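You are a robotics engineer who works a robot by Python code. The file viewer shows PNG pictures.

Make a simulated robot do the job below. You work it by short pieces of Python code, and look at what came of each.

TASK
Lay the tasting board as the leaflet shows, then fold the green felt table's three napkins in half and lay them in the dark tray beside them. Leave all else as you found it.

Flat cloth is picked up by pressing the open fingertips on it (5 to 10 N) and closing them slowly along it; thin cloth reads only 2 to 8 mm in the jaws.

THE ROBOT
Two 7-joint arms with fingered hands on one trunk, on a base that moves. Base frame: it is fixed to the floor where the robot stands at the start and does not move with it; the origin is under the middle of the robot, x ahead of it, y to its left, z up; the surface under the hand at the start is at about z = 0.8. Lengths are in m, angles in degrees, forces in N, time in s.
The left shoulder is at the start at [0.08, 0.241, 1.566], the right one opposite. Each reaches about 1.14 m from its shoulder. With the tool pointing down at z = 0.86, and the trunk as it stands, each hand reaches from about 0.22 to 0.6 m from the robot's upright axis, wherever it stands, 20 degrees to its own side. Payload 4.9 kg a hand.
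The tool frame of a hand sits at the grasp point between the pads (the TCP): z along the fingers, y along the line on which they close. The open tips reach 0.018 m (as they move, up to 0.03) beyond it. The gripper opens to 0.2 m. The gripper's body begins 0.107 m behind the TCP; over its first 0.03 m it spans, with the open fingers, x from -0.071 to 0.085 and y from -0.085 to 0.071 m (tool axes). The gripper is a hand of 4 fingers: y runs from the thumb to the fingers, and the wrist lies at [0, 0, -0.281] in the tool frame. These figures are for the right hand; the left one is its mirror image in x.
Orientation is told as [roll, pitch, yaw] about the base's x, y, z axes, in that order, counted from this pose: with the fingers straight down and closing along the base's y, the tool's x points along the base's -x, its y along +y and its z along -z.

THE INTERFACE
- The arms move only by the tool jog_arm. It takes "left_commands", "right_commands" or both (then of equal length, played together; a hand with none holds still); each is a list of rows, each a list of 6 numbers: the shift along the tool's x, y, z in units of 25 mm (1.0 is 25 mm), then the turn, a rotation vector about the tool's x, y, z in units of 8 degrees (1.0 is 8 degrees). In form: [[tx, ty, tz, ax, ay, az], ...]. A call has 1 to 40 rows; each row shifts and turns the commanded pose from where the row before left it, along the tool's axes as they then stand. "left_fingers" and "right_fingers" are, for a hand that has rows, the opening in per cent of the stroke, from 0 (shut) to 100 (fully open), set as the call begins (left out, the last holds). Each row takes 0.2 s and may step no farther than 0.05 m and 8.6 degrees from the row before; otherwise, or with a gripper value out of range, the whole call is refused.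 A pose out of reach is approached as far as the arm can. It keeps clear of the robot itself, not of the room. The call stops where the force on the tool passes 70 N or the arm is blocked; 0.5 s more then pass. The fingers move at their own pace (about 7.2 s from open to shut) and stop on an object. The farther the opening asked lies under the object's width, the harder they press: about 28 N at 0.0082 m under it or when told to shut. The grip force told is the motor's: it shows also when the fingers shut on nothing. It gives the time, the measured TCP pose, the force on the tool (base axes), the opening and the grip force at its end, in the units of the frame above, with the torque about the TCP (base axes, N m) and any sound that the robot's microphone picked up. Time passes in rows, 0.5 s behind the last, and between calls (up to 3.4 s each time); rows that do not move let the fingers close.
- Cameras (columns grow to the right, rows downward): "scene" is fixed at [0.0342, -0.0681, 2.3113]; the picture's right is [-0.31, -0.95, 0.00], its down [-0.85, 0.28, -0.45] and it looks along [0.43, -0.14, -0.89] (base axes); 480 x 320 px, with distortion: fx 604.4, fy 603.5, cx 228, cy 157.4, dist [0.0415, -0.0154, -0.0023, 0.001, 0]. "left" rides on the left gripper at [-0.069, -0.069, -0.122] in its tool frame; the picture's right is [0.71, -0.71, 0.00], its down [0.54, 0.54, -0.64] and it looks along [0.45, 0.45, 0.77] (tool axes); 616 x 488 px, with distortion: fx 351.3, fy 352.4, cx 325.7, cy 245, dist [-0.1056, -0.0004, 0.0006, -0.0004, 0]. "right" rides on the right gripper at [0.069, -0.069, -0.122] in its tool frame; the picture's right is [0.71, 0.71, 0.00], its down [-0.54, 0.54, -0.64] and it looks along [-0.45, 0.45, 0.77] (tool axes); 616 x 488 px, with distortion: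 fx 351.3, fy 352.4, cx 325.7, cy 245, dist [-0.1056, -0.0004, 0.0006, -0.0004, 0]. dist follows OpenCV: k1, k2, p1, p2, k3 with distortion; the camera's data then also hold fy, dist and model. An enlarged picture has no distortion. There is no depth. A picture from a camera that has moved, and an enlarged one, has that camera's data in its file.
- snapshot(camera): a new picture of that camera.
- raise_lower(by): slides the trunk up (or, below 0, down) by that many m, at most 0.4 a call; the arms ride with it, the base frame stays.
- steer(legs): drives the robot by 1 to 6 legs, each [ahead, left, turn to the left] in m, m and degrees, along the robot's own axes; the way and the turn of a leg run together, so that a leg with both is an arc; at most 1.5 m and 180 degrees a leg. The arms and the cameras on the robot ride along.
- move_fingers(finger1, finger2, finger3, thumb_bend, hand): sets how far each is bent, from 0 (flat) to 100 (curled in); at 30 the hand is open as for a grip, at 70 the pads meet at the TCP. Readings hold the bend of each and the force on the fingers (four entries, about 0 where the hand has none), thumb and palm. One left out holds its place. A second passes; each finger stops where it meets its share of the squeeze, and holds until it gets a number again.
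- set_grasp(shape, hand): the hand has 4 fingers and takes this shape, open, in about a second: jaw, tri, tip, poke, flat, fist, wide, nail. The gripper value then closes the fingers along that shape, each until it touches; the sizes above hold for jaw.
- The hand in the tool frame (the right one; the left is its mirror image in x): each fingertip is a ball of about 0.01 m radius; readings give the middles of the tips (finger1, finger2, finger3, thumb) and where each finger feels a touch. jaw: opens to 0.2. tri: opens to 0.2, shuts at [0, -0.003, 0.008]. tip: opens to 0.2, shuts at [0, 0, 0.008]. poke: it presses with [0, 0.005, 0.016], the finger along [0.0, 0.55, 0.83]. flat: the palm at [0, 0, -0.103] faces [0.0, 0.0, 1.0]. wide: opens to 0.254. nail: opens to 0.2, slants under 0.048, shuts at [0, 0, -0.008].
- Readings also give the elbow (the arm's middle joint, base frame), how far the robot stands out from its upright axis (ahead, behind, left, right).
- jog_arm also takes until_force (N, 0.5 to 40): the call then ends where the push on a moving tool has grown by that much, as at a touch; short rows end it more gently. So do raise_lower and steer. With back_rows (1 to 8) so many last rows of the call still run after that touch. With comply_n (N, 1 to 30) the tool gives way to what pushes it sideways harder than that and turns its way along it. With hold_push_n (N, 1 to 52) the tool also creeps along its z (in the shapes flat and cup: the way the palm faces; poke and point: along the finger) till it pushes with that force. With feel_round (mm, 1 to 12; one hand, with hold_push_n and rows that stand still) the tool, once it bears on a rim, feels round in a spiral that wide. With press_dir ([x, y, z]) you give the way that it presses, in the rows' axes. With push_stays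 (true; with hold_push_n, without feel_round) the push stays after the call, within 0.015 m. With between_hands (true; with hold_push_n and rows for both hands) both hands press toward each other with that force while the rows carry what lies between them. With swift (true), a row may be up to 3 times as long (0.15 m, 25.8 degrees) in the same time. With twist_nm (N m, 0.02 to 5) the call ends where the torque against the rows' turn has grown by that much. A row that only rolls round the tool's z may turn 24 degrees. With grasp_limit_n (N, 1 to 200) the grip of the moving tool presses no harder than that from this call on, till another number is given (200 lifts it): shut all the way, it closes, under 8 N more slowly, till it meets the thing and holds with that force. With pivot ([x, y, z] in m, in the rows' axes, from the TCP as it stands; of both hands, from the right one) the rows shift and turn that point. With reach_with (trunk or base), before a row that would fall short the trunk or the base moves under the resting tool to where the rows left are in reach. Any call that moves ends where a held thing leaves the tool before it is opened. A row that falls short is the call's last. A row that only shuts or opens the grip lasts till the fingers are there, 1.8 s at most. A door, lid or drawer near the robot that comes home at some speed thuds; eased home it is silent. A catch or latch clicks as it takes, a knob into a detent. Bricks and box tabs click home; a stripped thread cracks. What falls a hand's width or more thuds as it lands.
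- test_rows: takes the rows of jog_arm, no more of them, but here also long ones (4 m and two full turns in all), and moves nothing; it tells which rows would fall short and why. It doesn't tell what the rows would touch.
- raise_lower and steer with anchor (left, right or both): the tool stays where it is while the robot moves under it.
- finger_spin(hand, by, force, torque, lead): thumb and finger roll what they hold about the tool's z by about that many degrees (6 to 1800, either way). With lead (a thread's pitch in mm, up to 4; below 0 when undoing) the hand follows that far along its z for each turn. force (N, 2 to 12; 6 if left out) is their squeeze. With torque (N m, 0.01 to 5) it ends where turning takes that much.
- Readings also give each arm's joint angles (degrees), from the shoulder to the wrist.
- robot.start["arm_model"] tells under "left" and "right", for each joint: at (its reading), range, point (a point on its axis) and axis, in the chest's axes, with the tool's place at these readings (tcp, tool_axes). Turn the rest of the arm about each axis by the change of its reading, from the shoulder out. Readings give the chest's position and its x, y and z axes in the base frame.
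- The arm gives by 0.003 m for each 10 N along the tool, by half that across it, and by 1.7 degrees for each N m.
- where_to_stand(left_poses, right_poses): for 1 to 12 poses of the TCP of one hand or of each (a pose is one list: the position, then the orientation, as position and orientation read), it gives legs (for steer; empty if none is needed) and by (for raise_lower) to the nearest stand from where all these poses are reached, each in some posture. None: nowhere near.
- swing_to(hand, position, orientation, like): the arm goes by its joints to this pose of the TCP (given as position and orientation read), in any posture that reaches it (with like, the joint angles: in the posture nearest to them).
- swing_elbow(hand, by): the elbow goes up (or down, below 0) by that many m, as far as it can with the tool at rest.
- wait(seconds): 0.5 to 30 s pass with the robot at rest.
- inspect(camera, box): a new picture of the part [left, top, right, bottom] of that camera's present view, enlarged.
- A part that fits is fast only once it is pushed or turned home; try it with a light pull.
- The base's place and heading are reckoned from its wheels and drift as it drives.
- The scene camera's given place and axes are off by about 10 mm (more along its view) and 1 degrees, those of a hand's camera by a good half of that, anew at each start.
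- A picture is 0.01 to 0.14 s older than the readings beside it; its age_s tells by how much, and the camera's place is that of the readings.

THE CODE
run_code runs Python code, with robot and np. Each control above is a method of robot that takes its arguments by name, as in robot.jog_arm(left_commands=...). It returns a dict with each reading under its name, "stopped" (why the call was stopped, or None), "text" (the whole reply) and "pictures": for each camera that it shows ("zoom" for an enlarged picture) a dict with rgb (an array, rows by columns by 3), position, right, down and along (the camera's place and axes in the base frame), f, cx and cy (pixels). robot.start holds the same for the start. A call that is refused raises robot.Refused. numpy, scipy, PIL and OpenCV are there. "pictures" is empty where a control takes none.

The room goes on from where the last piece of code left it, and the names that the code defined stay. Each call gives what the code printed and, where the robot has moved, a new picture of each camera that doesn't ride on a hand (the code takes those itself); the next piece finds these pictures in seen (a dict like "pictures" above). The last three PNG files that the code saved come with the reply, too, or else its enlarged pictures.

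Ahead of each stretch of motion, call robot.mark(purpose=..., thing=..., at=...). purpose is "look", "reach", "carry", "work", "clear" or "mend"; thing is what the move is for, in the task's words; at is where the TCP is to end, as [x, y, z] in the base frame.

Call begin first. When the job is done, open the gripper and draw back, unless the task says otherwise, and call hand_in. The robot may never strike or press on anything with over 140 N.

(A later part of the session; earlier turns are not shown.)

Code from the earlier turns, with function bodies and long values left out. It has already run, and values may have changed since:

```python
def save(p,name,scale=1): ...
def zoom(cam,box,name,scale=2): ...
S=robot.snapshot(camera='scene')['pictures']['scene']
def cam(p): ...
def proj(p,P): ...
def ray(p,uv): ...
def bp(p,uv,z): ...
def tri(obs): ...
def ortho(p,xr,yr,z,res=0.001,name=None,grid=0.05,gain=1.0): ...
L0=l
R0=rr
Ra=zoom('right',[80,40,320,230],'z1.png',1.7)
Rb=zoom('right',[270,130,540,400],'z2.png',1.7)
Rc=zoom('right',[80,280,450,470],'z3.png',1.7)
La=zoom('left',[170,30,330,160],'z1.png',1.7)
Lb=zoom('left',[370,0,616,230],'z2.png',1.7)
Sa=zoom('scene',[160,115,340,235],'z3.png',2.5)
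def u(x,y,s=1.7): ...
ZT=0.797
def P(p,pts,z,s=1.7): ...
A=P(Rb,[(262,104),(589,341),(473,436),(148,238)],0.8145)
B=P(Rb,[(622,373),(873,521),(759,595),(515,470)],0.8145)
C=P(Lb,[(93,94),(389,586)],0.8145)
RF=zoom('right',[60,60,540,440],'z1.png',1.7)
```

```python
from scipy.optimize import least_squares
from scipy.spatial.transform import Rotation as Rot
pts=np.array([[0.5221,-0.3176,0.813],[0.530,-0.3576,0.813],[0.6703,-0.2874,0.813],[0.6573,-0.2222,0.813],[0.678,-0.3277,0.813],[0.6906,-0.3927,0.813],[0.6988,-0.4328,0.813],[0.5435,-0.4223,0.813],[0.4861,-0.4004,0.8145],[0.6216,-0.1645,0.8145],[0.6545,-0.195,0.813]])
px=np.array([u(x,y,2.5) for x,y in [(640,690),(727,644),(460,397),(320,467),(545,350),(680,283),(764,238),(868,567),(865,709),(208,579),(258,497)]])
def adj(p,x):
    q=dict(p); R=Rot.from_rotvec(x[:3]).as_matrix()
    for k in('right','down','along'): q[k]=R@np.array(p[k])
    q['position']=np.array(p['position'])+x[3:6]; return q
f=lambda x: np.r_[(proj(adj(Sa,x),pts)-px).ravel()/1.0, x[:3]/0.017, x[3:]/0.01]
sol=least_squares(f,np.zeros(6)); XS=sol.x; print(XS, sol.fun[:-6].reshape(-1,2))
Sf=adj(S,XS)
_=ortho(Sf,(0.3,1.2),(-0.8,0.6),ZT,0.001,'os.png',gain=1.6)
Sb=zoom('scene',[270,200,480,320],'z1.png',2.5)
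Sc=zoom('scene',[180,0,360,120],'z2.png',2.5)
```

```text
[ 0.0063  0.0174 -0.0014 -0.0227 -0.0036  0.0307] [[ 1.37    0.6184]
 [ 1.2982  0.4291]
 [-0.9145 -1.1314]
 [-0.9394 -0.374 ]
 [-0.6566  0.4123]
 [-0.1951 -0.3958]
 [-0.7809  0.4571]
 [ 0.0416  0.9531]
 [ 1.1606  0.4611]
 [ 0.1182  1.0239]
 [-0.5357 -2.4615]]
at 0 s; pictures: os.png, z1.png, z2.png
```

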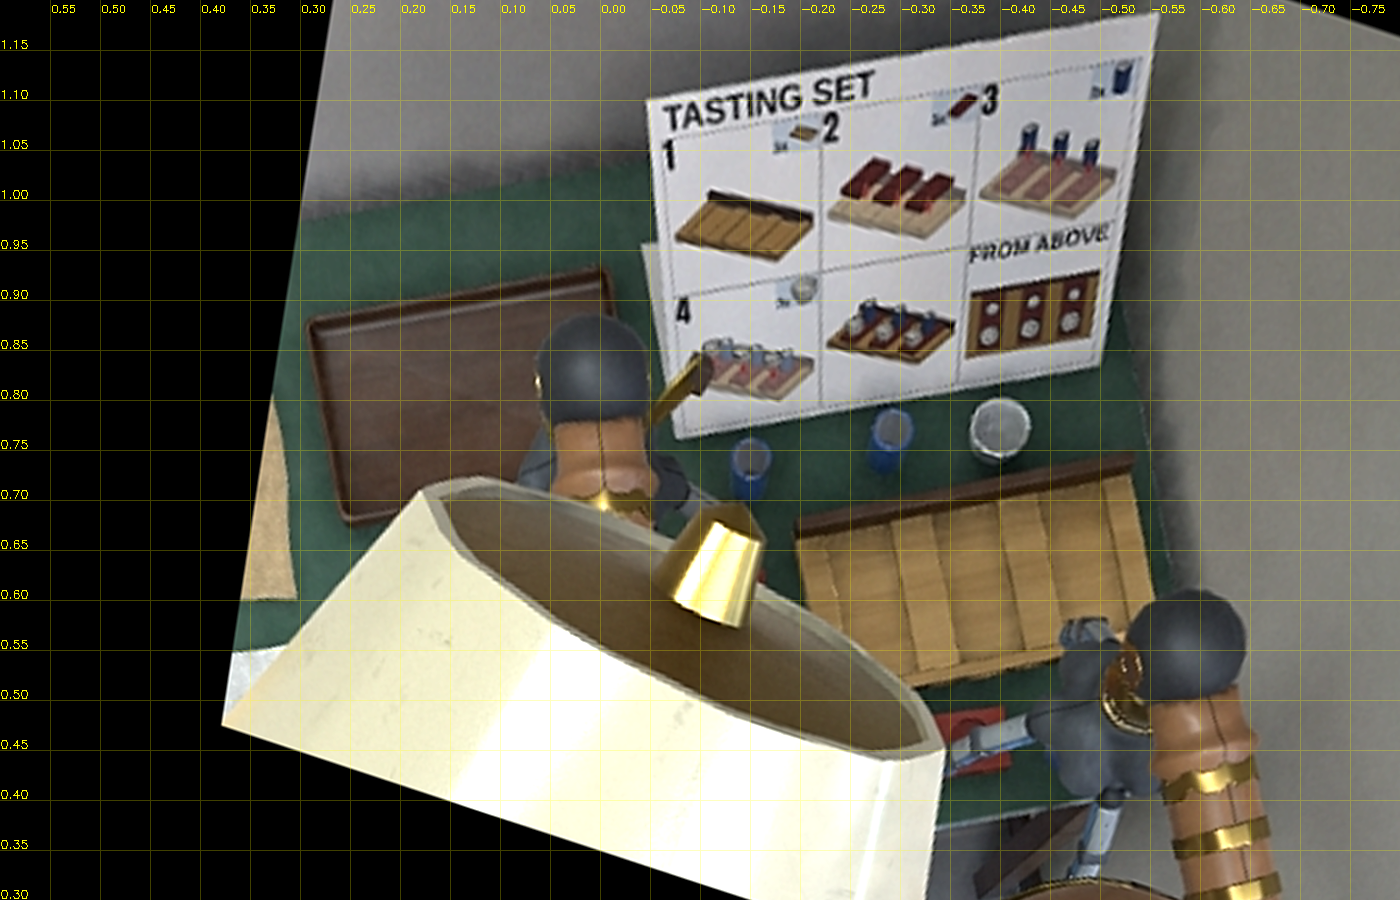

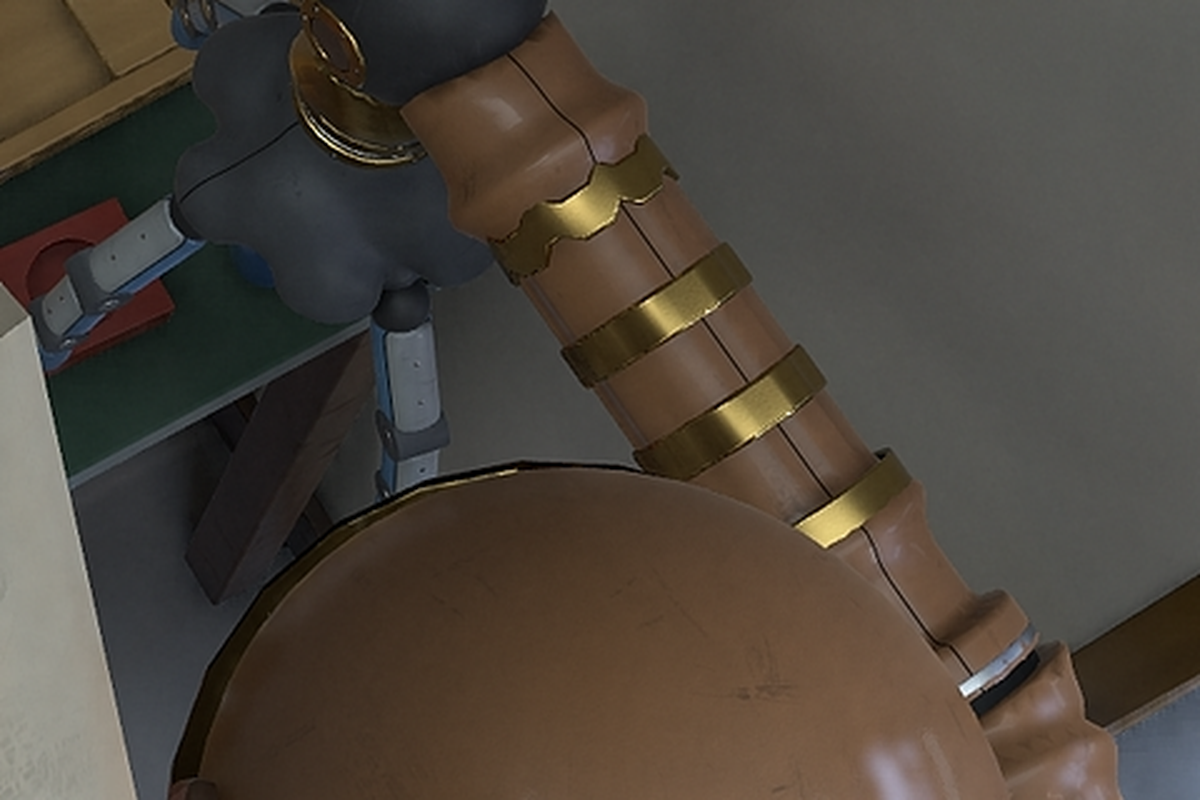

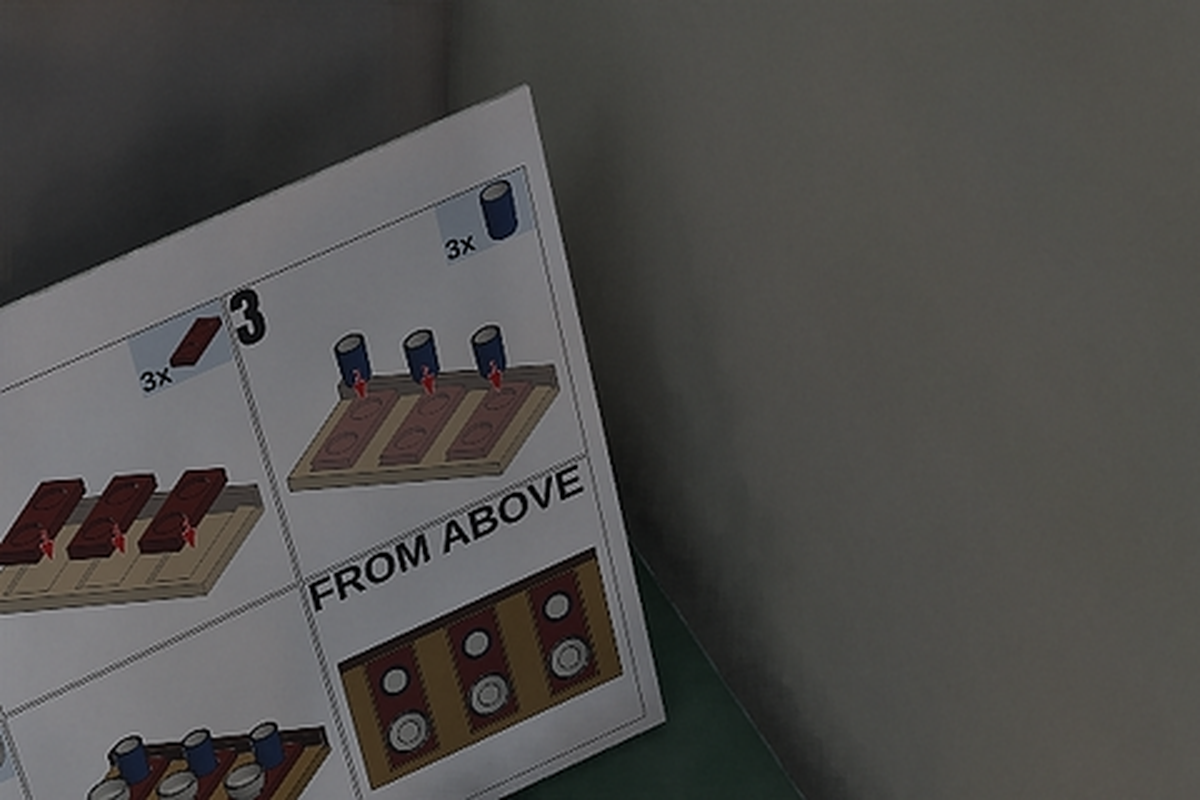

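```python
Sbf=adj(Sb,XS); Saf=adj(Sa,XS); Scf=adj(Sc,XS)
print('skirting z0',P(Sbf,[(215,425),(298,558)],0.0,2.5))
print('skirting top z.08',P(Sbf,[(255,395),(332,520)],0.08,2.5))
Sd=zoom('scene',[290,240,350,300],'z1.png',2.5)
# rims
def rimfit(obs,x0):
    # obs: list of (cam, pts px) ; fit circle x,y,z,r
    def f(x):
        r=[]
        for p,pp in obs:
            Q=bp(p,pp,x[2]); r+=list(np.hypot(Q[:,0]-x[0],Q[:,1]-x[1])-x[3])
        return np.array(r)
    s=least_squares(f,x0); return s.x,np.abs(s.fun).max()
U=lambda L,s=1.7:[u(x,y,s) for x,y in L]
print('bowl L',rimfit([(La,U([(258,400),(300,268),(440,195),(600,236),(738,450),(680,636),(545,693),(370,632)])),(Rc,U([(877,492),(905,511),(940,505),(968,487),(930,473),(895,479)]))],[0.64,0.01,0.84,0.03]))
print('bowl far',rimfit([(Saf,U([(565,135),(632,73),(700,135),(632,196),(585,90),(680,92)],2.5)),(Rc,U([(184,293),(230,268),(285,283),(309,314),(270,336),(210,324)]))],[0.74,-0.39,0.84,0.03]))
print('cup2',rimfit([(Saf,U([(350,207),(398,164),(447,207),(398,250)],2.5)),(Rc,U([(477,412),(445,395),(415,402),(445,434),(415,428)]))],[0.74,-0.29,0.85,0.02]))
print('cup1',rimfit([(Saf,U([(53,358),(101,315),(150,358),(101,401)],2.5)),(Rc,U([(637,480),(670,464),(704,481),(672,498)]))],[0.7,-0.15,0.85,0.02]))
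```

```text
skirting z0 [[ 0.5641 -0.5818  0.    ]
 [ 0.4601 -0.6015  0.    ]]
skirting top z.08 [[ 0.5561 -0.5974  0.08  ]
 [ 0.4613 -0.6142  0.08  ]]
bowl L (array([0.6443, 0.0046, 0.8344, 0.0281]), np.float64(0.004401022574407391))
bowl far (array([ 0.7541, -0.3932,  0.8331,  0.0289]), np.float64(0.001003311245536282))
cup2 (array([ 0.741 , -0.2846,  0.8547,  0.0199]), np.float64(0.0021022334743811683))
cup1 (array([ 0.7132, -0.1487,  0.8543,  0.0199]), np.float64(0.0016505997203845636))
at 0 s; pictures: z1.png
```

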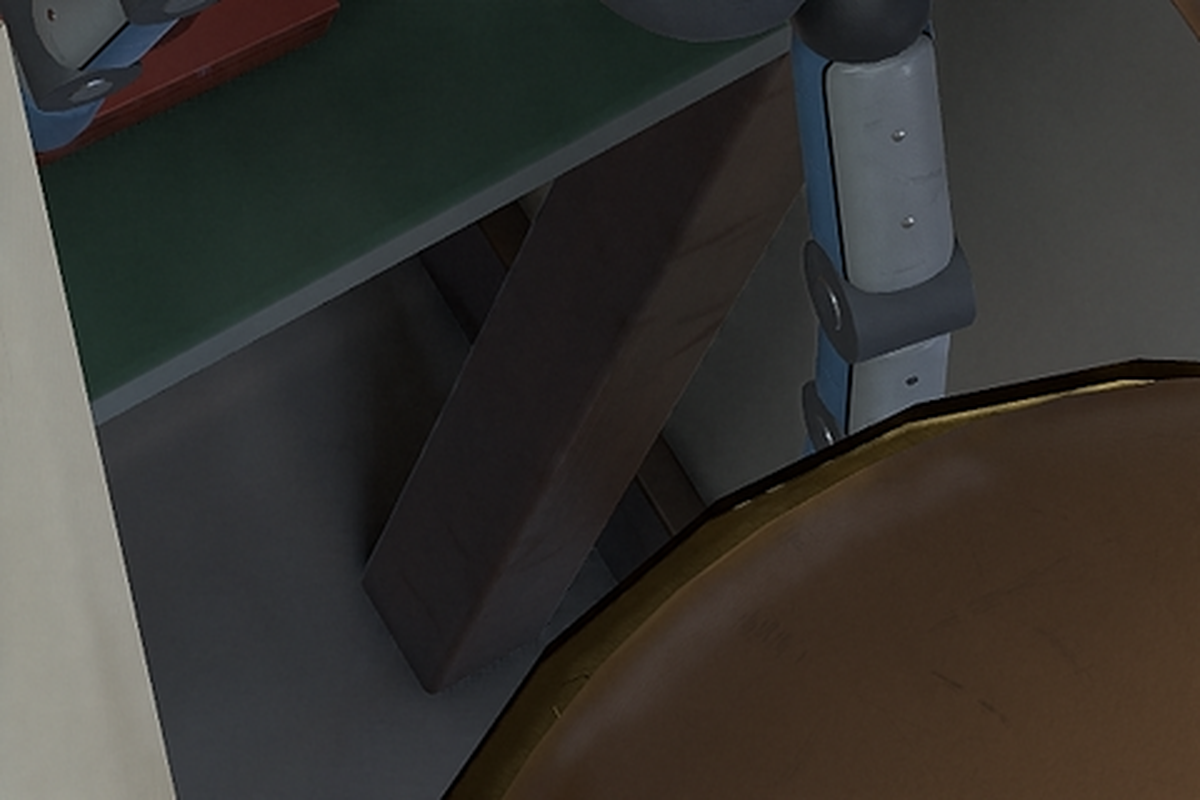

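```python
Sdf=adj(Sd,XS)
print('floor line',P(Sdf,[(418,258),(620,582)],0.0,2.5))
for h in (0.06,0.08,0.1,0.12):
    print(h,P(Sdf,[(480,222),(672,535),(517,203),(712,505)],h,2.5)[:,:2].ravel())
print('leg foot',P(Sdf,[(362,580),(435,692),(540,640)],0.0,2.5))
print('leg top',P(Sdf,[(762,70)],0.72,2.5),P(Sdf,[(762,70)],0.76,2.5))
print('table right edge',P(Saf,[(915,5),(1145,340)],ZT,2.5),P(Scf,[(635,550),(803,795)],ZT,2.5))
print('table front edge',P(Sdf,[(90,402),(790,28)],ZT,2.5), P(Rb,[(400,0),(1035,462)],ZT))
for z in (0.6,0.8,1.0,1.2): print('corner',z,P(Scf,[(452,20),(447,110)],z,2.5)[:,:2].ravel())
for z in (0.8,1.0,1.2): print('frame',z,P(Sbf,[(1072,650),(1199,555),(1105,728),(1199,675)],z,2.5)[:,:2].ravel())
Rd=zoom('right',[0,0,220,175],'z1.png',1.7)
print('leaflet bottom',P(Sf,[(441,510),(838,325)],ZT,3))
for z in (1.0,1.05,1.1):print('leaflet top',z,P(Sf,[(328,229),(779,40)],z,3))
print('leaflet back foot',P(Sf,[(357,348)],ZT,3))
```

```text
floor line [[ 0.5704 -0.58    0.    ]
 [ 0.4607 -0.6007  0.    ]]
0.06 [ 0.5605 -0.5881  0.4572 -0.6064  0.5625 -0.6005  0.4617 -0.6206]
0.08 [ 0.5557 -0.5836  0.4533 -0.6017  0.5576 -0.5958  0.4578 -0.6158]
0.1 [ 0.5509 -0.579   0.4494 -0.5971  0.5528 -0.5912  0.4538 -0.611 ]
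0.12 [ 0.5461 -0.5745  0.4455 -0.5924  0.548  -0.5866  0.4499 -0.6062]
leg foot [[ 0.4848 -0.5289  0.    ]
 [ 0.4474 -0.5372  0.    ]
 [ 0.4521 -0.572   0.    ]]
leg top [[ 0.4139 -0.5068  0.72  ]] [[ 0.404  -0.4961  0.76  ]]
table right edge [[ 0.7938 -0.5405  0.797 ]
 [ 0.6105 -0.5746  0.797 ]] [[ 0.9218 -0.5179  0.797 ]
 [ 0.7792 -0.5443  0.797 ]]
table front edge [[ 0.3731 -0.3355  0.797 ]
 [ 0.4011 -0.4948  0.797 ]] [[ 0.3829 -0.3958  0.797 ]
 [ 0.3237 -0.0662  0.797 ]]
corner 0.6 [ 1.3921 -0.5975  1.3344 -0.5748]
corner 0.8 [ 1.2336 -0.5371  1.1826 -0.5171]
corner 1.0 [ 1.0751 -0.4767  1.0307 -0.4593]
corner 1.2 [ 0.9166 -0.4164  0.8788 -0.4015]
frame 0.8 [ 0.1625 -0.7299  0.183  -0.8037  0.1274 -0.7277  0.1353 -0.7779]
frame 1.0 [ 0.1429 -0.6446  0.1607 -0.7087  0.1124 -0.6426  0.1192 -0.6863]
frame 1.2 [ 0.1233 -0.5592  0.1385 -0.6138  0.0973 -0.5575  0.1032 -0.5947]
leaflet bottom [[ 0.7617 -0.0751  0.797 ]
 [ 0.8349 -0.4986  0.797 ]]
leaflet top 1.0 [[ 0.9577 -0.05    1.    ]
 [ 1.0314 -0.4959  1.    ]]
leaflet top 1.05 [[ 0.9225 -0.0508  1.05  ]
 [ 0.9934 -0.4801  1.05  ]]
leaflet top 1.1 [[ 0.8872 -0.0516  1.1   ]
 [ 0.9554 -0.4643  1.1   ]]
leaflet back foot [[ 0.9567 -0.0417  0.797 ]]
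at 0 s; pictures: z1.png
```

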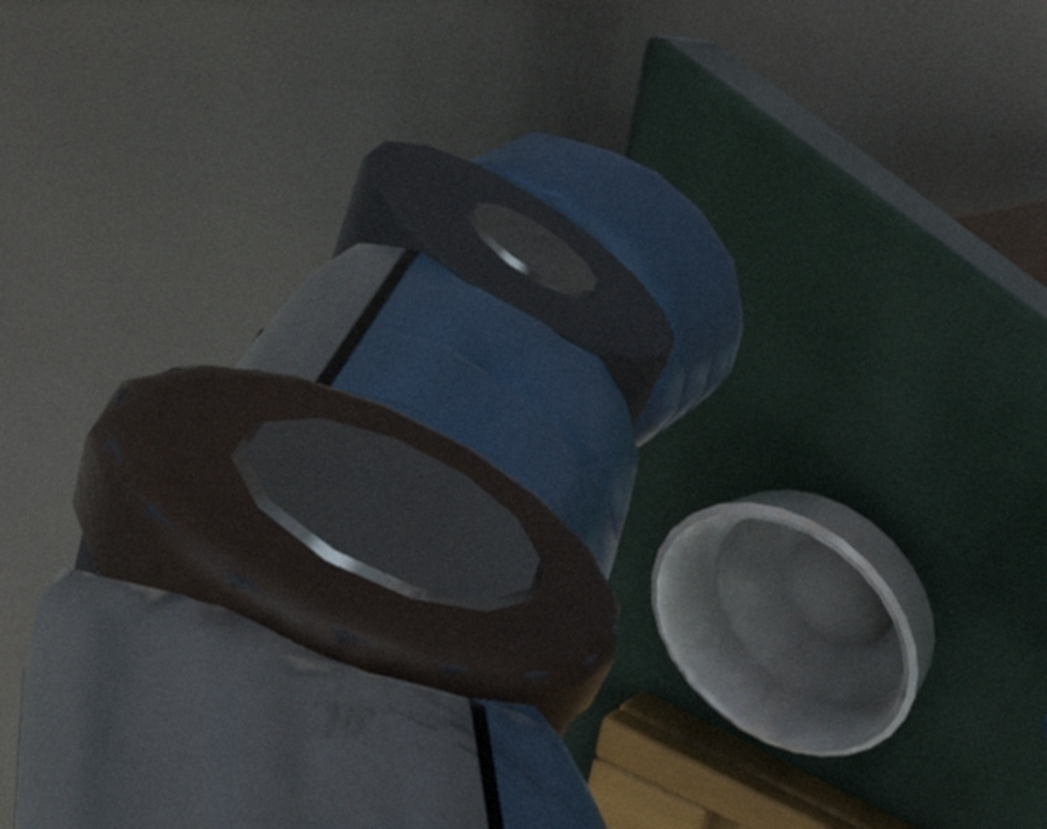

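```python
R0m=np.diag([-1.,1.,-1.])
def o2R(o): return Rot.from_euler('xyz',o,degrees=True).as_matrix()@R0m
def R2o(R): return Rot.from_matrix(R@R0m.T).as_euler('xyz',degrees=True)
AM=robot.start['arm_model']
def fk(h,q,chest=None,axes=None):
    m=AM[h]; R=np.eye(3); t=np.zeros(3); ps=[]
    for i in range(7):
        a=np.array(m['axis'][i]);a=a/np.linalg.norm(a);p=np.array(m['point'][i])
        ps.append(R@p+t)
        Ri=Rot.from_rotvec(a*np.radians(q[i]-m['at'][i])).as_matrix()
        t=R@(p-Ri@p)+t; R=R@Ri
    tcp=R@np.array(m['tcp'])+t; Rt=R@np.array(m['tool_axes']).T
    c=np.array(ST['chest position'] if chest is None else chest); A=np.array(ST['chest axes'] if axes is None else axes).T
    return c+A@tcp, A@Rt, c+np.array(ps)@A.T
ST=dict(robot.start)
for h in('left','right'):
    p,R,ps=fk(h,ST[h+'_joint angles']); print(p,R2o(R)); print(ps, np.linalg.norm(np.diff(ps,axis=0),axis=1))
print('near bowl',bp(Ra,U([(166,325),(215,232),(290,217),(420,275),(495,420),(460,505),(380,530),(230,455)]),0.834))
print(rimfit([(Ra,U([(166,325),(215,232),(290,217),(420,275),(495,420),(460,505),(380,530),(230,455)]))],[0.5,-0.53,0.834,0.03]))
def circ(p,pp,z):
    Q=bp(p,pp,z)[:,:2]; s=least_squares(lambda x:np.hypot(*(Q-x[:2]).T)-x[2],[*Q.mean(0),0.02]); return s.x,np.abs(s.fun).max()
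for z in (0.83,0.835,0.84):
  print(z,'near bowl',circ(Ra,U([(166,325),(215,232),(290,217),(420,275),(495,420),(460,505),(380,530),(230,455)]),z))
  print(z,'L bowl',circ(La,U([(258,400),(300,268),(440,195),(600,236),(738,450),(680,636),(545,693),(370,632)]),z))
for z in (0.85,0.855,0.86): print(z,'near cup',circ(Ra,U([(654,490),(690,421),(755,405),(840,438),(876,520),(845,588),(775,612),(690,577)]),z))
print('cup bottom',circ(Ra,U([(735,345),(770,319),(805,313),(850,328),(882,362)]),ZT))
print('table corner',P(Rd,[(650,38)],ZT))
for tgt in [[0.754,-0.393,0.83],[0.667,-0.473,0.86],[0.49,-0.53,0.83],[0.55,-0.13,0.82],[0.644,0.005,0.83]]:
    print(tgt,robot.where_to_stand(right_poses=[tgt+[0,0,-35]])['text'])
```

```text
[ 0.5846 -0.0201  0.9648] [ 0.0781 -0.073  -0.1884]
[[ 0.0799  0.2409  1.6761]
 [ 0.08    0.2409  1.5658]
 [ 0.0947  0.1574  1.4618]
 [ 0.1702 -0.0348  1.2229]
 [ 0.3073 -0.0476  1.2085]
 [ 0.5843 -0.0204  1.2455]
 [ 0.5844 -0.0203  1.1755]] [0.1103 0.1342 0.3158 0.1384 0.2808 0.07  ]
[ 0.3971 -0.4278  0.9642] [-0.0537 -0.1315  0.0502]
[[ 0.08   -0.241   1.6761]
 [ 0.08   -0.241   1.5657]
 [ 0.0415 -0.3204  1.4648]
 [-0.0093 -0.5092  1.2167]
 [ 0.1281 -0.4983  1.2033]
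 [ 0.3965 -0.4276  1.2449]
 [ 0.3967 -0.4276  1.1749]] [0.1104 0.1341 0.3159 0.1385 0.2807 0.07  ]
near bowl [[ 0.5004 -0.5572  0.834 ]
 [ 0.4789 -0.5575  0.834 ]
 [ 0.4675 -0.5495  0.834 ]
 [ 0.4605 -0.5293  0.834 ]
 [ 0.4744 -0.5068  0.834 ]
 [ 0.4943 -0.503   0.834 ]
 [ 0.5102 -0.5115  0.834 ]
 [ 0.516  -0.539   0.834 ]]
(array([ 0.3309, -0.4994,  1.0841,  0.    ]), np.float64(1.4778486731777933e-09))
0.83 near bowl (array([ 0.4916, -0.5315,  0.0289]), np.float64(0.0003219217442539668))
0.83 L bowl (array([0.6434, 0.0069, 0.0293]), np.float64(0.00019385367562156294))
0.835 near bowl (array([ 0.4884, -0.5308,  0.0284]), np.float64(0.0003155871958241581))
0.835 L bowl (array([0.6437, 0.005 , 0.0287]), np.float64(0.00019005560205188551))
0.84 near bowl (array([ 0.4853, -0.5302,  0.0278]), np.float64(0.00030925264746745756))
0.84 L bowl (array([0.6439, 0.003 , 0.0281]), np.float64(0.00018625752848614938))
0.85 near cup (array([ 0.4457, -0.4623,  0.0202]), np.float64(0.00046650679131910247))
0.855 near cup (array([ 0.4433, -0.4631,  0.0198]), np.float64(0.00045654295663863365))
0.86 near cup (array([ 0.4408, -0.4639,  0.0194]), np.float64(0.00044657912195000815))
cup bottom (array([ 0.4448, -0.4625,  0.0183]), np.float64(0.00016087275780598403))
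table corner [[ 0.4216 -0.6078  0.797 ]]
[0.754, -0.393, 0.83] legs: [[0.075, 0.0, 0.0]]
by: -0.2
[0.667, -0.473, 0.86] legs: []
by: -0.2
[0.49, -0.53, 0.83] legs: []
by: 0.0
[0.55, -0.13, 0.82] legs: []
by: -0.1
[0.644, 0.005, 0.83] legs: [[0.0, 0.0, 15.0]]
by: -0.1
at 0 s; pictures: scene
```

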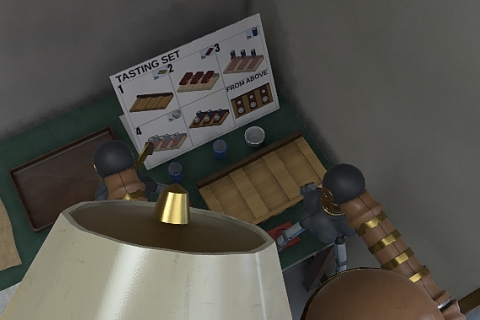

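```python
from scipy.spatial.transform import Slerp
LOG=[]
def upd(r):
    for k,v in r.items():
        if k not in('pictures','text'): ST[k]=v
    return r
def pose(h): return np.array(ST[h+'_position'],float), o2R(ST[h+'_orientation'])
def Y(yaw): return o2R([0,0,yaw])
def rows_from(poses,p0,R0_):
    rows=[];p,R=p0,R0_
    for q,Q in poses:
        rows.append([float(v) for v in np.r_[R.T@(np.array(q)-p)/0.025, np.degrees(Rot.from_matrix(R.T@Q).as_rotvec())/8]]); p,R=np.array(q),Q
    return rows
def dense(p0,R0_,wps,blend=0.03):
    # polyline with rounded corners; orientation interpolated with it
    Ps=[np.array(p0,float)]+[np.array(w[0],float) for w in wps]; Rs=[R0_]
    for w in wps: Rs.append(Rs[-1] if w[1] is None else w[1])
    n=len(Ps); sl=Slerp(np.arange(n),Rot.from_matrix(Rs)); out=[];ts=[]
    L=[np.linalg.norm(Ps[i+1]-Ps[i]) for i in range(n-1)]
    lin=lambda t:(lambda i:Ps[i]+(Ps[i+1]-Ps[i])*(t-i))(min(int(t),n-2))
    cur=0.
    for i in range(1,n):
        if i<n-1 and L[i-1]>1e-6 and L[i]>1e-6:
            a=min(0.5,blend/L[i-1]); b=min(0.5,blend/L[i])
        else: a=b=0
        for t in np.linspace(cur,i-a,60,endpoint=(i==n-1)): out.append(lin(t));ts.append(t)
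        if a>0:
            for s in np.linspace(0,1,40,endpoint=False):
                out.append((1-s)**2*lin(i-a)+2*s*(1-s)*Ps[i]+s*s*lin(i+b)); ts.append((1-s)**2*(i-a)+2*s*(1-s)*i+s*s*(i+b))
        cur=i+b
    return np.array(out),sl(np.clip(ts,0,n-1))
def plan(h,wps,v=0.03,w=7.0,n=None,blend=0.03,start=None,ease=True):
    p0,R0_=pose(h) if start is None else start
    Pd,Rd_=dense(p0,R0_,wps,blend)
    ds=np.maximum(np.linalg.norm(np.diff(Pd,axis=0),axis=1)/v,np.degrees((Rd_[:-1].inv()*Rd_[1:]).magnitude())/w)+1e-9
    s=np.r_[0,np.cumsum(ds)]
    if n is None: n=max(1,int(np.ceil(s[-1]+(2 if ease and s[-1]>1.5 else 0))))
    wt=np.ones(n)
    if ease and n>=4: wt[[0,-1]]=0.33; wt[[1,-2]]=0.7
    tt=np.clip(np.cumsum(wt)/wt.sum()*s[-1],0,s[-1])
    Pn=np.c_[[np.interp(tt,s,Pd[:,k]) for k in range(3)]].T; Rn=Slerp(s,Rd_)(tt).as_matrix()
    return rows_from(list(zip(Pn,Rn)),p0,R0_)
def show(r,hs=('left','right')):
    print('t',r.get('t'),'stopped',r.get('stopped'),'chest z',ST['chest position'][2])
    for h in hs:
        print(h,ST[h+'_position'],ST[h+'_orientation'],'F',ST[h+'_ft_force'],'w',ST[h+'_width'],'g',ST[h+'_gripper_force'],'elbow',ST[h+'_elbow'])
        print('   q',ST[h+'_joint angles'],'ff',ST[h+'_finger forces'],'tips',ST[h+'_fingertips'])
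    for k in r:
        if k not in robot.start and k!='pictures': print('  +',k,r[k])
def go(h,wps,fing=None,v=0.03,w=7.0,n=None,blend=0.03,hold=0,ease=True,quiet=False,**kw):
    rows=(plan(h,wps,v,w,n,blend,ease=ease) if wps else [])+[[0.]*6]*hold
    a={h+'_commands':rows}
    if fing is not None: a[h+'_fingers']=float(fing)
    r=upd(robot.jog_arm(**a,**kw))
    if not quiet: show(r,(h,))
    return r
def snap(h,name=None,scale=1.7):
    p=robot.snapshot(camera=h)['pictures'][h]
    if h!='scene': p['tcp']=pose(h); p['hand']=h
    if name: save(p,name,scale)
    return p
def test(h,wps):
    p0,R0_=pose(h); rows=rows_from(wps,p0,R0_)
    return robot.test_rows(**{h+'_commands':rows})['text']
print(test('right',[([0.754,-0.393,0.9],Y(-33.5)),([0.754,-0.393,0.84],Y(-33.5))]))
print(test('right',[([0.667,-0.473,0.9],Y(-33.5)),([0.632,-0.48,0.84],Y(-33.5))]))
print(test('left',[([0.55,-0.13,0.83],Y(-50)),([0.59,-0.27,0.84],Y(-33.5))]))
print(test('left',[([0.713,-0.149,0.86],Y(-33.5))]))
for pz in [[0.59,-0.27,0.84,0,0,-33],[0.713,-0.149,0.86,0,0,-33],[0.625,-0.262,0.93,0,0,-33]]: print(robot.where_to_stand(left_poses=[pz])['text'])
```

```text
every row is in reach
right fingertips at the last pose, as now bent (base frame): [[0.662, -0.332, 0.833], [0.813, -0.301, 0.833], [0.844, -0.452, 0.833], [0.692, -0.484, 0.833]]
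every row is in reach
right fingertips at the last pose, as now bent (base frame): [[0.54, -0.419, 0.833], [0.691, -0.388, 0.833], [0.722, -0.539, 0.833], [0.57, -0.571, 0.833]]
every row is in reach
left fingertips at the last pose, as now bent (base frame): [[0.681, -0.33, 0.833], [0.65, -0.177, 0.833], [0.497, -0.208, 0.833], [0.528, -0.361, 0.833]]
every row is in reach
left fingertips at the last pose, as now bent (base frame): [[0.804, -0.209, 0.853], [0.773, -0.056, 0.853], [0.62, -0.087, 0.853], [0.651, -0.24, 0.853]]
legs: [[0.075, -0.075, 0.0]]
by: -0.2
legs: [[0.075, -0.075, 0.0]]
by: -0.2
legs: [[0.075, -0.075, 0.0]]
by: -0.1
at 0 s; pictures: scene
```

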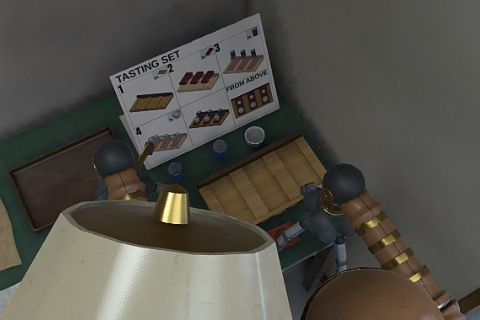

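```python
Ac=A.mean(0); aA=np.degrees(np.arctan2(*((A[1]-A[0])+(A[2]-A[3]))[1::-1])); print(Ac,aA)
robot.mark(purpose='reach',thing='red holder',at=[float(Ac[0]),float(Ac[1]),0.83])
r=go('right',[([Ac[0],Ac[1],0.962],Y(aA-45))],fing=56,w=5.5)
R1=snap('right','r.png')
print({k:v for k,v in R1.items() if k!='rgb'})
_=ortho(R1,(0.33,0.73),(-0.55,-0.05),0.8135,0.0005,'or.png',gain=1.6)
```

```text
[ 0.4482 -0.3323  0.8145] 96.94147555350169
t 3.5 stopped None chest z 1.5656
right [0.4467, -0.3317, 0.9634] [0.0, 0.1, 51.9] F [-0.3, 0.5, -0.6] w 0.1118 g 0.1 elbow [0.097, -0.557, 1.247]
   q [-86.4, -47.0, 62.7, 121.8, 40.4, -94.3, -104.7] ff [0.0, 0.0, 0.0, 0.0, 0.1, 0.1] tips [[0.0653, 0.0002, 0.008], [-0.0007, 0.0651, 0.0082], [-0.0646, -0.0001, 0.0084], [-0.0009, -0.0658, 0.0082]]
  + right joints allow a turn about the tool's z of [320.0, -80.0]
{'position': array([ 0.4588, -0.4277,  1.0859]), 'right': array([-0.9929, -0.1193,  0.    ]), 'down': array([-0.0914,  0.7611,  0.6421]), 'along': array([-0.0767,  0.6375, -0.7666]), 'f': 351.3, 'cx': 325.7, 'cy': 245.0, 'fy': 352.4, 'dist': array([-0.1056, -0.0004,  0.0006, -0.0004,  0.    ]), 'model': 'radial', 'age_s': 0.034, 'tcp': (array([ 0.4467, -0.3317,  0.9634]), array([[-0.617 , -0.7869, -0.0011],
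       [-0.7869,  0.617 , -0.0014],
       [ 0.0017,  0.    , -1.    ]])), 'hand': 'right'}
at 4 s; pictures: scene, r.png, or.png
```

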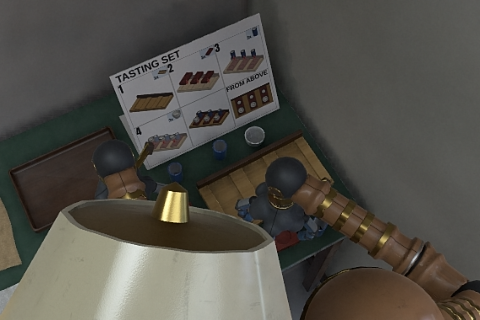

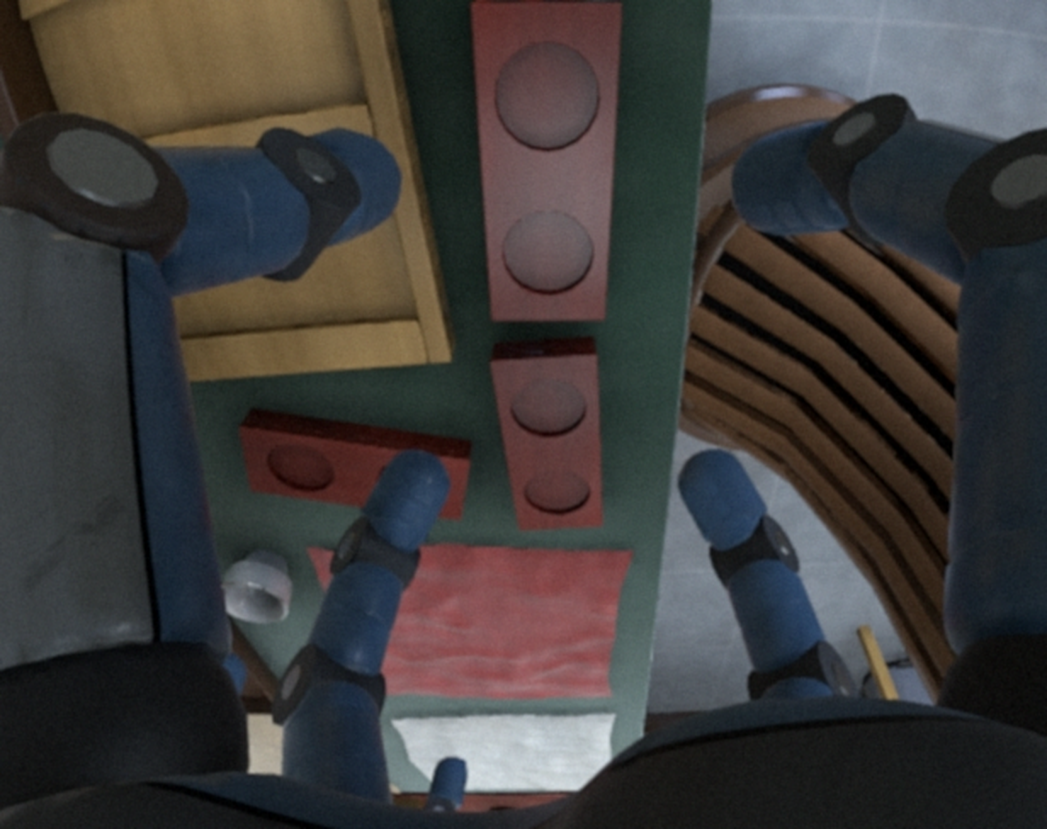

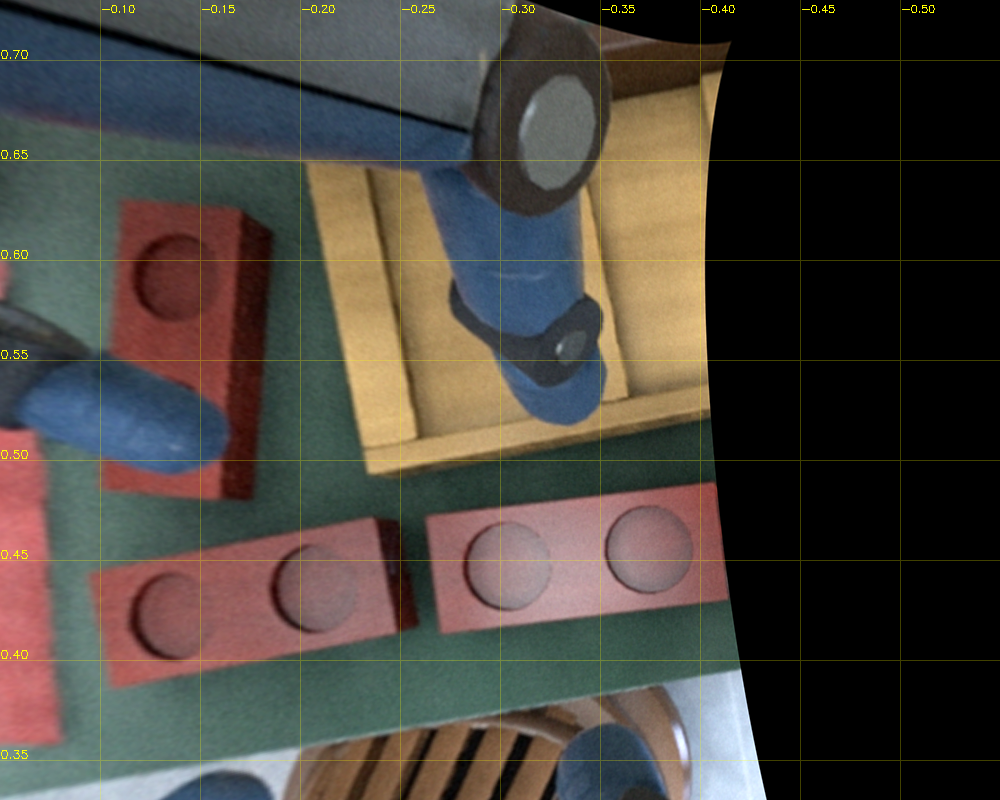

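```python
def zoomh(h,box,name=None,scale=1.7,gain=1.0):
    z=robot.inspect(camera=h,box=box)['pictures']['zoom']
    if h!='scene': z['tcp']=pose(h)
    z['hand']=h
    if name: save(dict(rgb=np.clip(z['rgb']*gain,0,255)),name,scale)
    return z
st0={h:(np.array(robot.start[h+'_position']),o2R(robot.start[h+'_orientation'])) for h in('left','right')}
for z in (Ra,Rb,Rc,Rd,RF,R0): z['tcp']=st0['right'];z['hand']='right'
for z in (La,Lb,L0): z['tcp']=st0['left'];z['hand']='left'
R1a=zoomh('right',[170,0,470,235],'z1.png',gain=1.4)
R1b=zoomh('right',[110,150,470,430],'z2.png',gain=1.4)
```

```text
at 4 s; pictures: z1.png, z2.png
```

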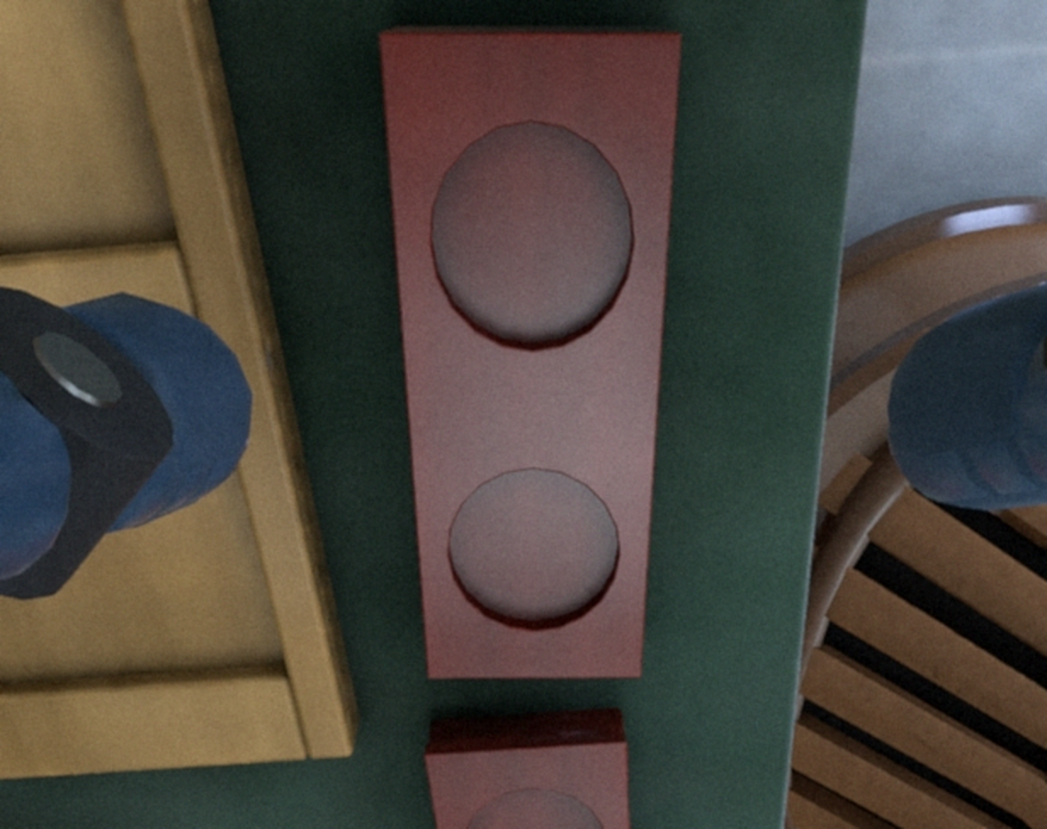

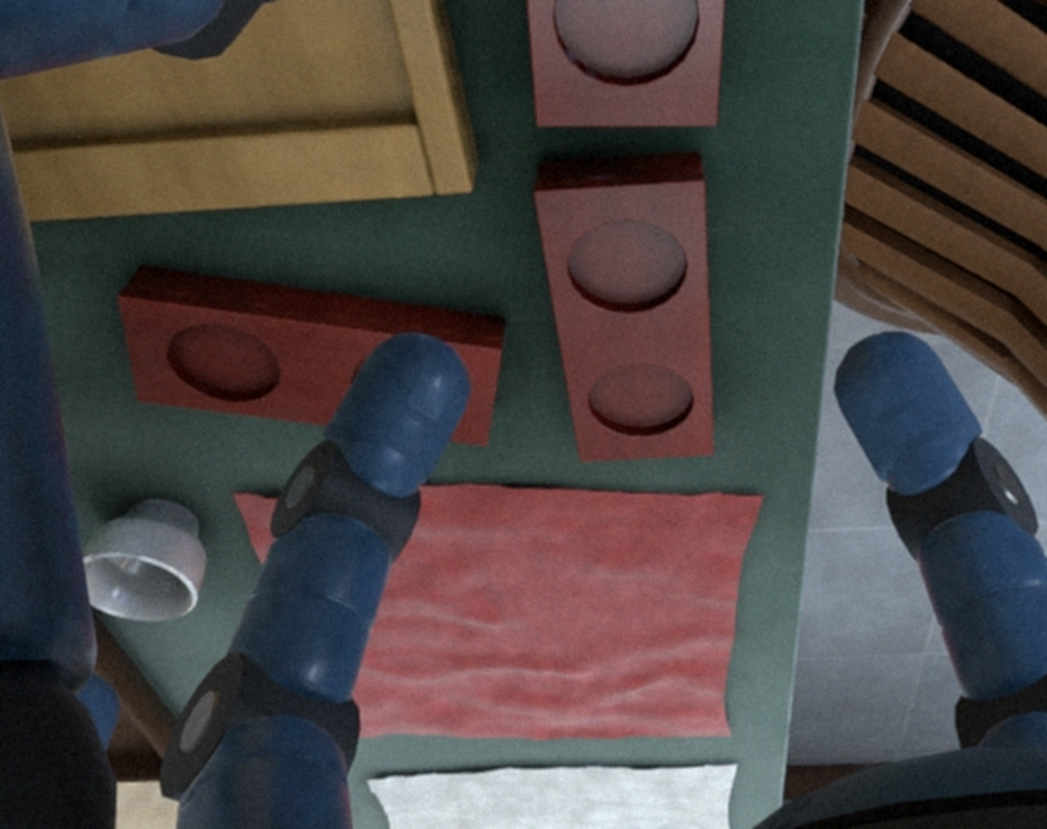

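```python
OBS=[]
def add(p,d,s=1.7):
    for k,(x,y) in d.items(): OBS.append((p,k,u(x,y,s)))
Sa['hand']='scene'
add(Rb,dict(hA0=(262,104),hA1=(589,341),hA2=(473,436),hA3=(148,238),hB0=(622,373),hB1=(873,521),hB2=(759,595),hB3=(515,470),hC0=(338,691),hC1=(408,739),hC3=(603,566),
  bD1nl=(255,424),bD1nr=(160,378),bD1fl=(76,625),bLfr=(201,671),bLnr=(395,490),bLnl=(452,517),bLfl=(247,691),tN0=(531,750),tN1=(986,510),tB3=(507,437),tC0=(338,657),tB0=(613,345),tC3=(594,537)))
add(Ra,dict(bRnl=(235,598),bD2nr=(524,736),bD2nl=(683,815),bRnr=(97,531),hA3=(898,738)))
add(Rc,dict(bD2fr=(240,180),bD2fl=(329,212),bD1fr=(460,260),bD1fl=(533,287),bLfr=(645,327),bLfl=(685,345),bD1nr=(609,72),bD1nl=(694,111)))
add(R1a,dict(hA0=(682,34),hA3=(380,34),hA1=(641,677),hA2=(428,678),hB3=(425,755),hB0=(626,741),bD1nr=(178,241),bLnr=(287,675),bLnl=(307,758)))
add(R1b,dict(hB3=(535,190),hB0=(704,179),hB2=(581,461),hB1=(714,455),hC0=(118,296),hC1=(137,401),hC2=(488,446),hC3=(502,350),tC0=(139,267),tC3=(505,319),tB3=(540,163),tB0=(700,153),tN0=(233,493),tN1=(763,495),tN2=(731,736)))
add(Lb,dict(hC1=(93,94),hC2=(389,586),hB2=(441,692),hB1=(560,781),hB3=(961,228),tB3=(903,222),bLnl=(890,116)))
add(La,dict(tN0=(906,433)))
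add(L0,dict(tN1=(497,248),tN2=(349,354)),1)
add(Sa,dict(bD1nl=(640,690),bD1nr=(727,644),bD1fl=(460,397),bLfr=(320,467),bD1fr=(545,350),bD2fl=(680,283),bD2fr=(764,238),bD2nl=(868,567),hA3=(865,709),hC0=(208,579)),2.5)
TIP=[(R1b,[-0.065,0,0.008],U([(375,352),(398,336),(420,333),(448,343),(465,364),(470,388)])),
     (R1b,[0,0.065,0.008],U([(835,385),(842,358),(860,338),(888,332),(915,337),(935,353)])),
     (R1a,[0,-0.065,0.008],U([(175,308),(215,333),(238,362),(252,405),(245,452),(222,484)])),
     (R1a,[0.065,0,0.008],U([(889,400),(898,365),(930,328),(893,450),(910,487),(935,503)]))]
CAL={'left':np.zeros(6),'right':np.zeros(6),'scene':np.zeros(6)}
def fix(p,cal=None):
    x=(cal or CAL)[p['hand']]
    if p['hand']=='scene': return adj(p,x)
    Rt=p['tcp'][1]; return adj(p,np.r_[Rt@x[:3],Rt@x[3:]])
def bundle(useTips=True):
    names=sorted({k for _,k,_ in OBS}); zi={'h':0,'b':1,'t':2,'g':3}
    z0=np.array([0.8145,0.813,0.797,0.827])
    xy=[]
    for k in names:
        p,_,uv=[o for o in OBS if o[1]==k][0]; xy.append(bp(p,[uv],z0[zi[k[0]]])[0,:2])
    x0=np.r_[np.zeros(18),z0,0.01,np.ravel(xy)]
    cams={}
    for p,k,uv in OBS: cams.setdefault(id(p),[p,[],[]]); cams[id(p)][1].append(names.index(k)); cams[id(p)][2].append(uv)
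    zz=np.array([zi[k[0]] for k in names])
    def f(x):
        cal={'left':x[:6],'right':x[6:12],'scene':x[12:18]}; PP=np.c_[x[23:].reshape(-1,2),x[18:22][zz]]; r=[]
        for p,ix,uv in cams.values():
            q=fix(p,cal); d=np.linalg.norm(PP[ix]-q['position'],axis=1)[:,None]
            r+=list(((proj(q,PP[ix])-uv)/p['f']*d/0.0005).ravel())
        if useTips:
          for p,c,uv in TIP:
            o,v=ray(fix(p,cal),uv); C_=p['tcp'][0]+p['tcp'][1]@np.array(c)
            r+=list((np.linalg.norm(np.cross(v,C_-o),axis=1)-x[22])/0.0007)
        r+=list(x[:3]/0.008)+list(x[3:6]/0.004)+list(x[6:9]/0.008)+list(x[9:12]/0.004)+list(x[12:15]/0.017)+list(x[15:18]/0.012)+[(x[22]-0.01)/0.001]+list((x[18:22]-z0)/0.02)
        return np.array(r)
    s=least_squares(f,x0,loss='soft_l1'); x=s.x
    print('rms',np.sqrt(np.mean(s.fun**2)),'max',np.abs(s.fun).max()); print('L',x[:6],'R',x[6:12],'S',x[12:18],'z',x[18:23])
    return {'left':x[:6],'right':x[6:12],'scene':x[12:18]},dict(zip(names,np.c_[x[23:].reshape(-1,2),x[18:22][zz]])),x[18:22]
c1,p1,zz1=bundle(False); CAL,PT,ZZ=bundle(True)
for k in PT: print(k,PT[k],p1[k])
```

```text
rms 0.7788707912908143 max 4.0459987009781635
L [ 0.0063 -0.0076 -0.0034 -0.0004 -0.0057 -0.0004] R [-0.0014  0.0041  0.0018 -0.0081  0.0029  0.0014] S [ 0.0094  0.0225 -0.0023 -0.0016 -0.0155  0.0039] z [0.8187 0.8183 0.8016 0.827  0.01  ]
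rms 0.7580758726746168 max 4.232927792702909
L [ 0.0067 -0.0063 -0.0043  0.0017 -0.0068  0.0007] R [-0.0012  0.0048  0.0007 -0.0084  0.004   0.0019] S [ 0.0095  0.0237 -0.0014  0.0017 -0.0174 -0.0037] z [0.8198 0.8193 0.8028 0.827  0.0103]
bD1fl [ 0.665  -0.2906  0.8193] [ 0.6673 -0.2907  0.8183]
bD1fr [ 0.6732 -0.3297  0.8193] [ 0.6755 -0.3301  0.8183]
bD1nl [ 0.5232 -0.319   0.8193] [ 0.5245 -0.3191  0.8183]
bD1nr [ 0.5305 -0.3582  0.8193] [ 0.5317 -0.3586  0.8183]
bD2fl [ 0.6849 -0.3923  0.8193] [ 0.6872 -0.3931  0.8183]
bD2fr [ 0.693  -0.4314  0.8193] [ 0.6953 -0.4325  0.8183]
bD2nl [ 0.5436 -0.4211  0.8193] [ 0.5449 -0.4219  0.8183]
bD2nr [ 0.5501 -0.4601  0.8193] [ 0.5514 -0.4612  0.8183]
bLfl [ 0.6507 -0.2009  0.8193] [ 0.653  -0.2004  0.8183]
bLfr [ 0.653  -0.2277  0.8193] [ 0.6552 -0.2273  0.8183]
bLnl [ 0.5049 -0.229   0.8193] [ 0.5062 -0.2286  0.8183]
bLnr [ 0.5103 -0.2563  0.8193] [ 0.5115 -0.2561  0.8183]
bRnl [ 0.5622 -0.5224  0.8193] [ 0.5635 -0.5239  0.8183]
bRnr [ 0.5671 -0.5491  0.8193] [ 0.5684 -0.5508  0.8183]
hA0 [ 0.4318 -0.4057  0.8198] [ 0.4324 -0.4063  0.8187]
hA1 [ 0.4157 -0.2667  0.8198] [ 0.4163 -0.2665  0.8187]
hA2 [ 0.4718 -0.2593  0.8198] [ 0.4728 -0.2591  0.8187]
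hA3 [ 0.4888 -0.399   0.8198] [ 0.4897 -0.3996  0.8187]
hB0 [ 0.416  -0.246   0.8198] [ 0.4167 -0.2456  0.8187]
hB1 [ 0.3887 -0.1076  0.8198] [ 0.3894 -0.1062  0.8187]
hB2 [ 0.4445 -0.0964  0.8198] [ 0.4455 -0.095   0.8187]
hB3 [ 0.4715 -0.2342  0.8198] [ 0.4725 -0.2338  0.8187]
hC0 [ 0.6203 -0.1706  0.8198] [ 0.6224 -0.1699  0.8187]
hC1 [ 0.6256 -0.1133  0.8198] [ 0.6278 -0.1122  0.8187]
hC2 [ 0.4847 -0.102   0.8198] [ 0.486  -0.1007  0.8187]
hC3 [ 0.4803 -0.1603  0.8198] [ 0.4815 -0.1593  0.8187]
tB0 [ 0.4161 -0.2448  0.8028] [ 0.4168 -0.2444  0.8016]
tB3 [ 0.4708 -0.2338  0.8028] [ 0.4719 -0.2333  0.8016]
tC0 [ 0.6192 -0.1704  0.8028] [ 0.6214 -0.1696  0.8016]
tC3 [ 0.4809 -0.1592  0.8028] [ 0.482  -0.1583  0.8016]
tN0 [ 0.6051 -0.0331  0.8028] [ 0.6073 -0.0313  0.8016]
tN1 [ 0.3556 -0.0599  0.8028] [ 0.3561 -0.0582  0.8016]
tN2 [0.325  0.1857 0.8028] [0.3255 0.1893 0.8016]
at 4 s; pictures: none, as the robot has not moved
```

```python
print(ST['stands out'])
robot.mark(purpose='reach',thing='red holder',at=[0.452,-0.333,0.824])
r=upd(robot.swing_elbow(hand='right',by=-0.07)); show(r,('right',)); print(ST['stands out'])
r=upd(robot.raise_lower(by=-0.08)); show(r)
R2=snap('right','r.png'); L1=snap('left')
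R2a=zoomh('right',[130,0,520,300],'z1.png',gain=1.4)
```

```text
[0.71, 0.3, 0.34, 0.65]
t 4.8 stopped None chest z 1.5655
right [0.4469, -0.3312, 0.9631] [0.0, 0.0, 51.9] F [-0.3, 0.0, -1.8] w 0.1118 g 0.1 elbow [0.056, -0.457, 1.172]
   q [-73.7, -30.8, 64.4, 121.7, 28.5, -105.1, -120.9] ff [0.1, 0.0, 0.1, 0.0, 0.1, 0.0] tips [[0.0653, 0.0002, 0.008], [-0.0007, 0.0651, 0.0082], [-0.0646, -0.0001, 0.0084], [-0.0009, -0.0658, 0.0082]]
[0.71, 0.3, 0.34, 0.54]
t 6.4 stopped None chest z 1.4854
left [0.5869, -0.0231, 0.884] [0.2, 0.1, -0.2] F [0.3, -1.0, -0.1] w 0.1999 g 0.0 elbow [0.17, -0.036, 1.143]
   q [-80.0, 39.3, 81.8, 93.1, -39.4, -97.5, 84.2] ff [0.1, 0.0, 0.1, 0.0, 0.0, 0.0] tips [[-0.1104, 0.0002, 0.0076], [0.0002, 0.1097, 0.0069], [0.1104, 0.0007, 0.0078], [0.0002, -0.1103, 0.0087]]
right [0.4472, -0.3311, 0.8833] [0.0, 0.1, 51.9] F [-0.6, -0.3, 0.3] w 0.1118 g 0.1 elbow [0.057, -0.456, 1.092]
   q [-73.9, -30.7, 64.5, 121.7, 28.3, -105.3, -120.9] ff [0.0, 0.0, 0.0, 0.1, 0.0, 0.0] tips [[0.0653, 0.0002, 0.008], [-0.0007, 0.0651, 0.0082], [-0.0646, -0.0001, 0.0084], [-0.0009, -0.0658, 0.0082]]
at 6 s; pictures: scene, r.png, z1.png
```

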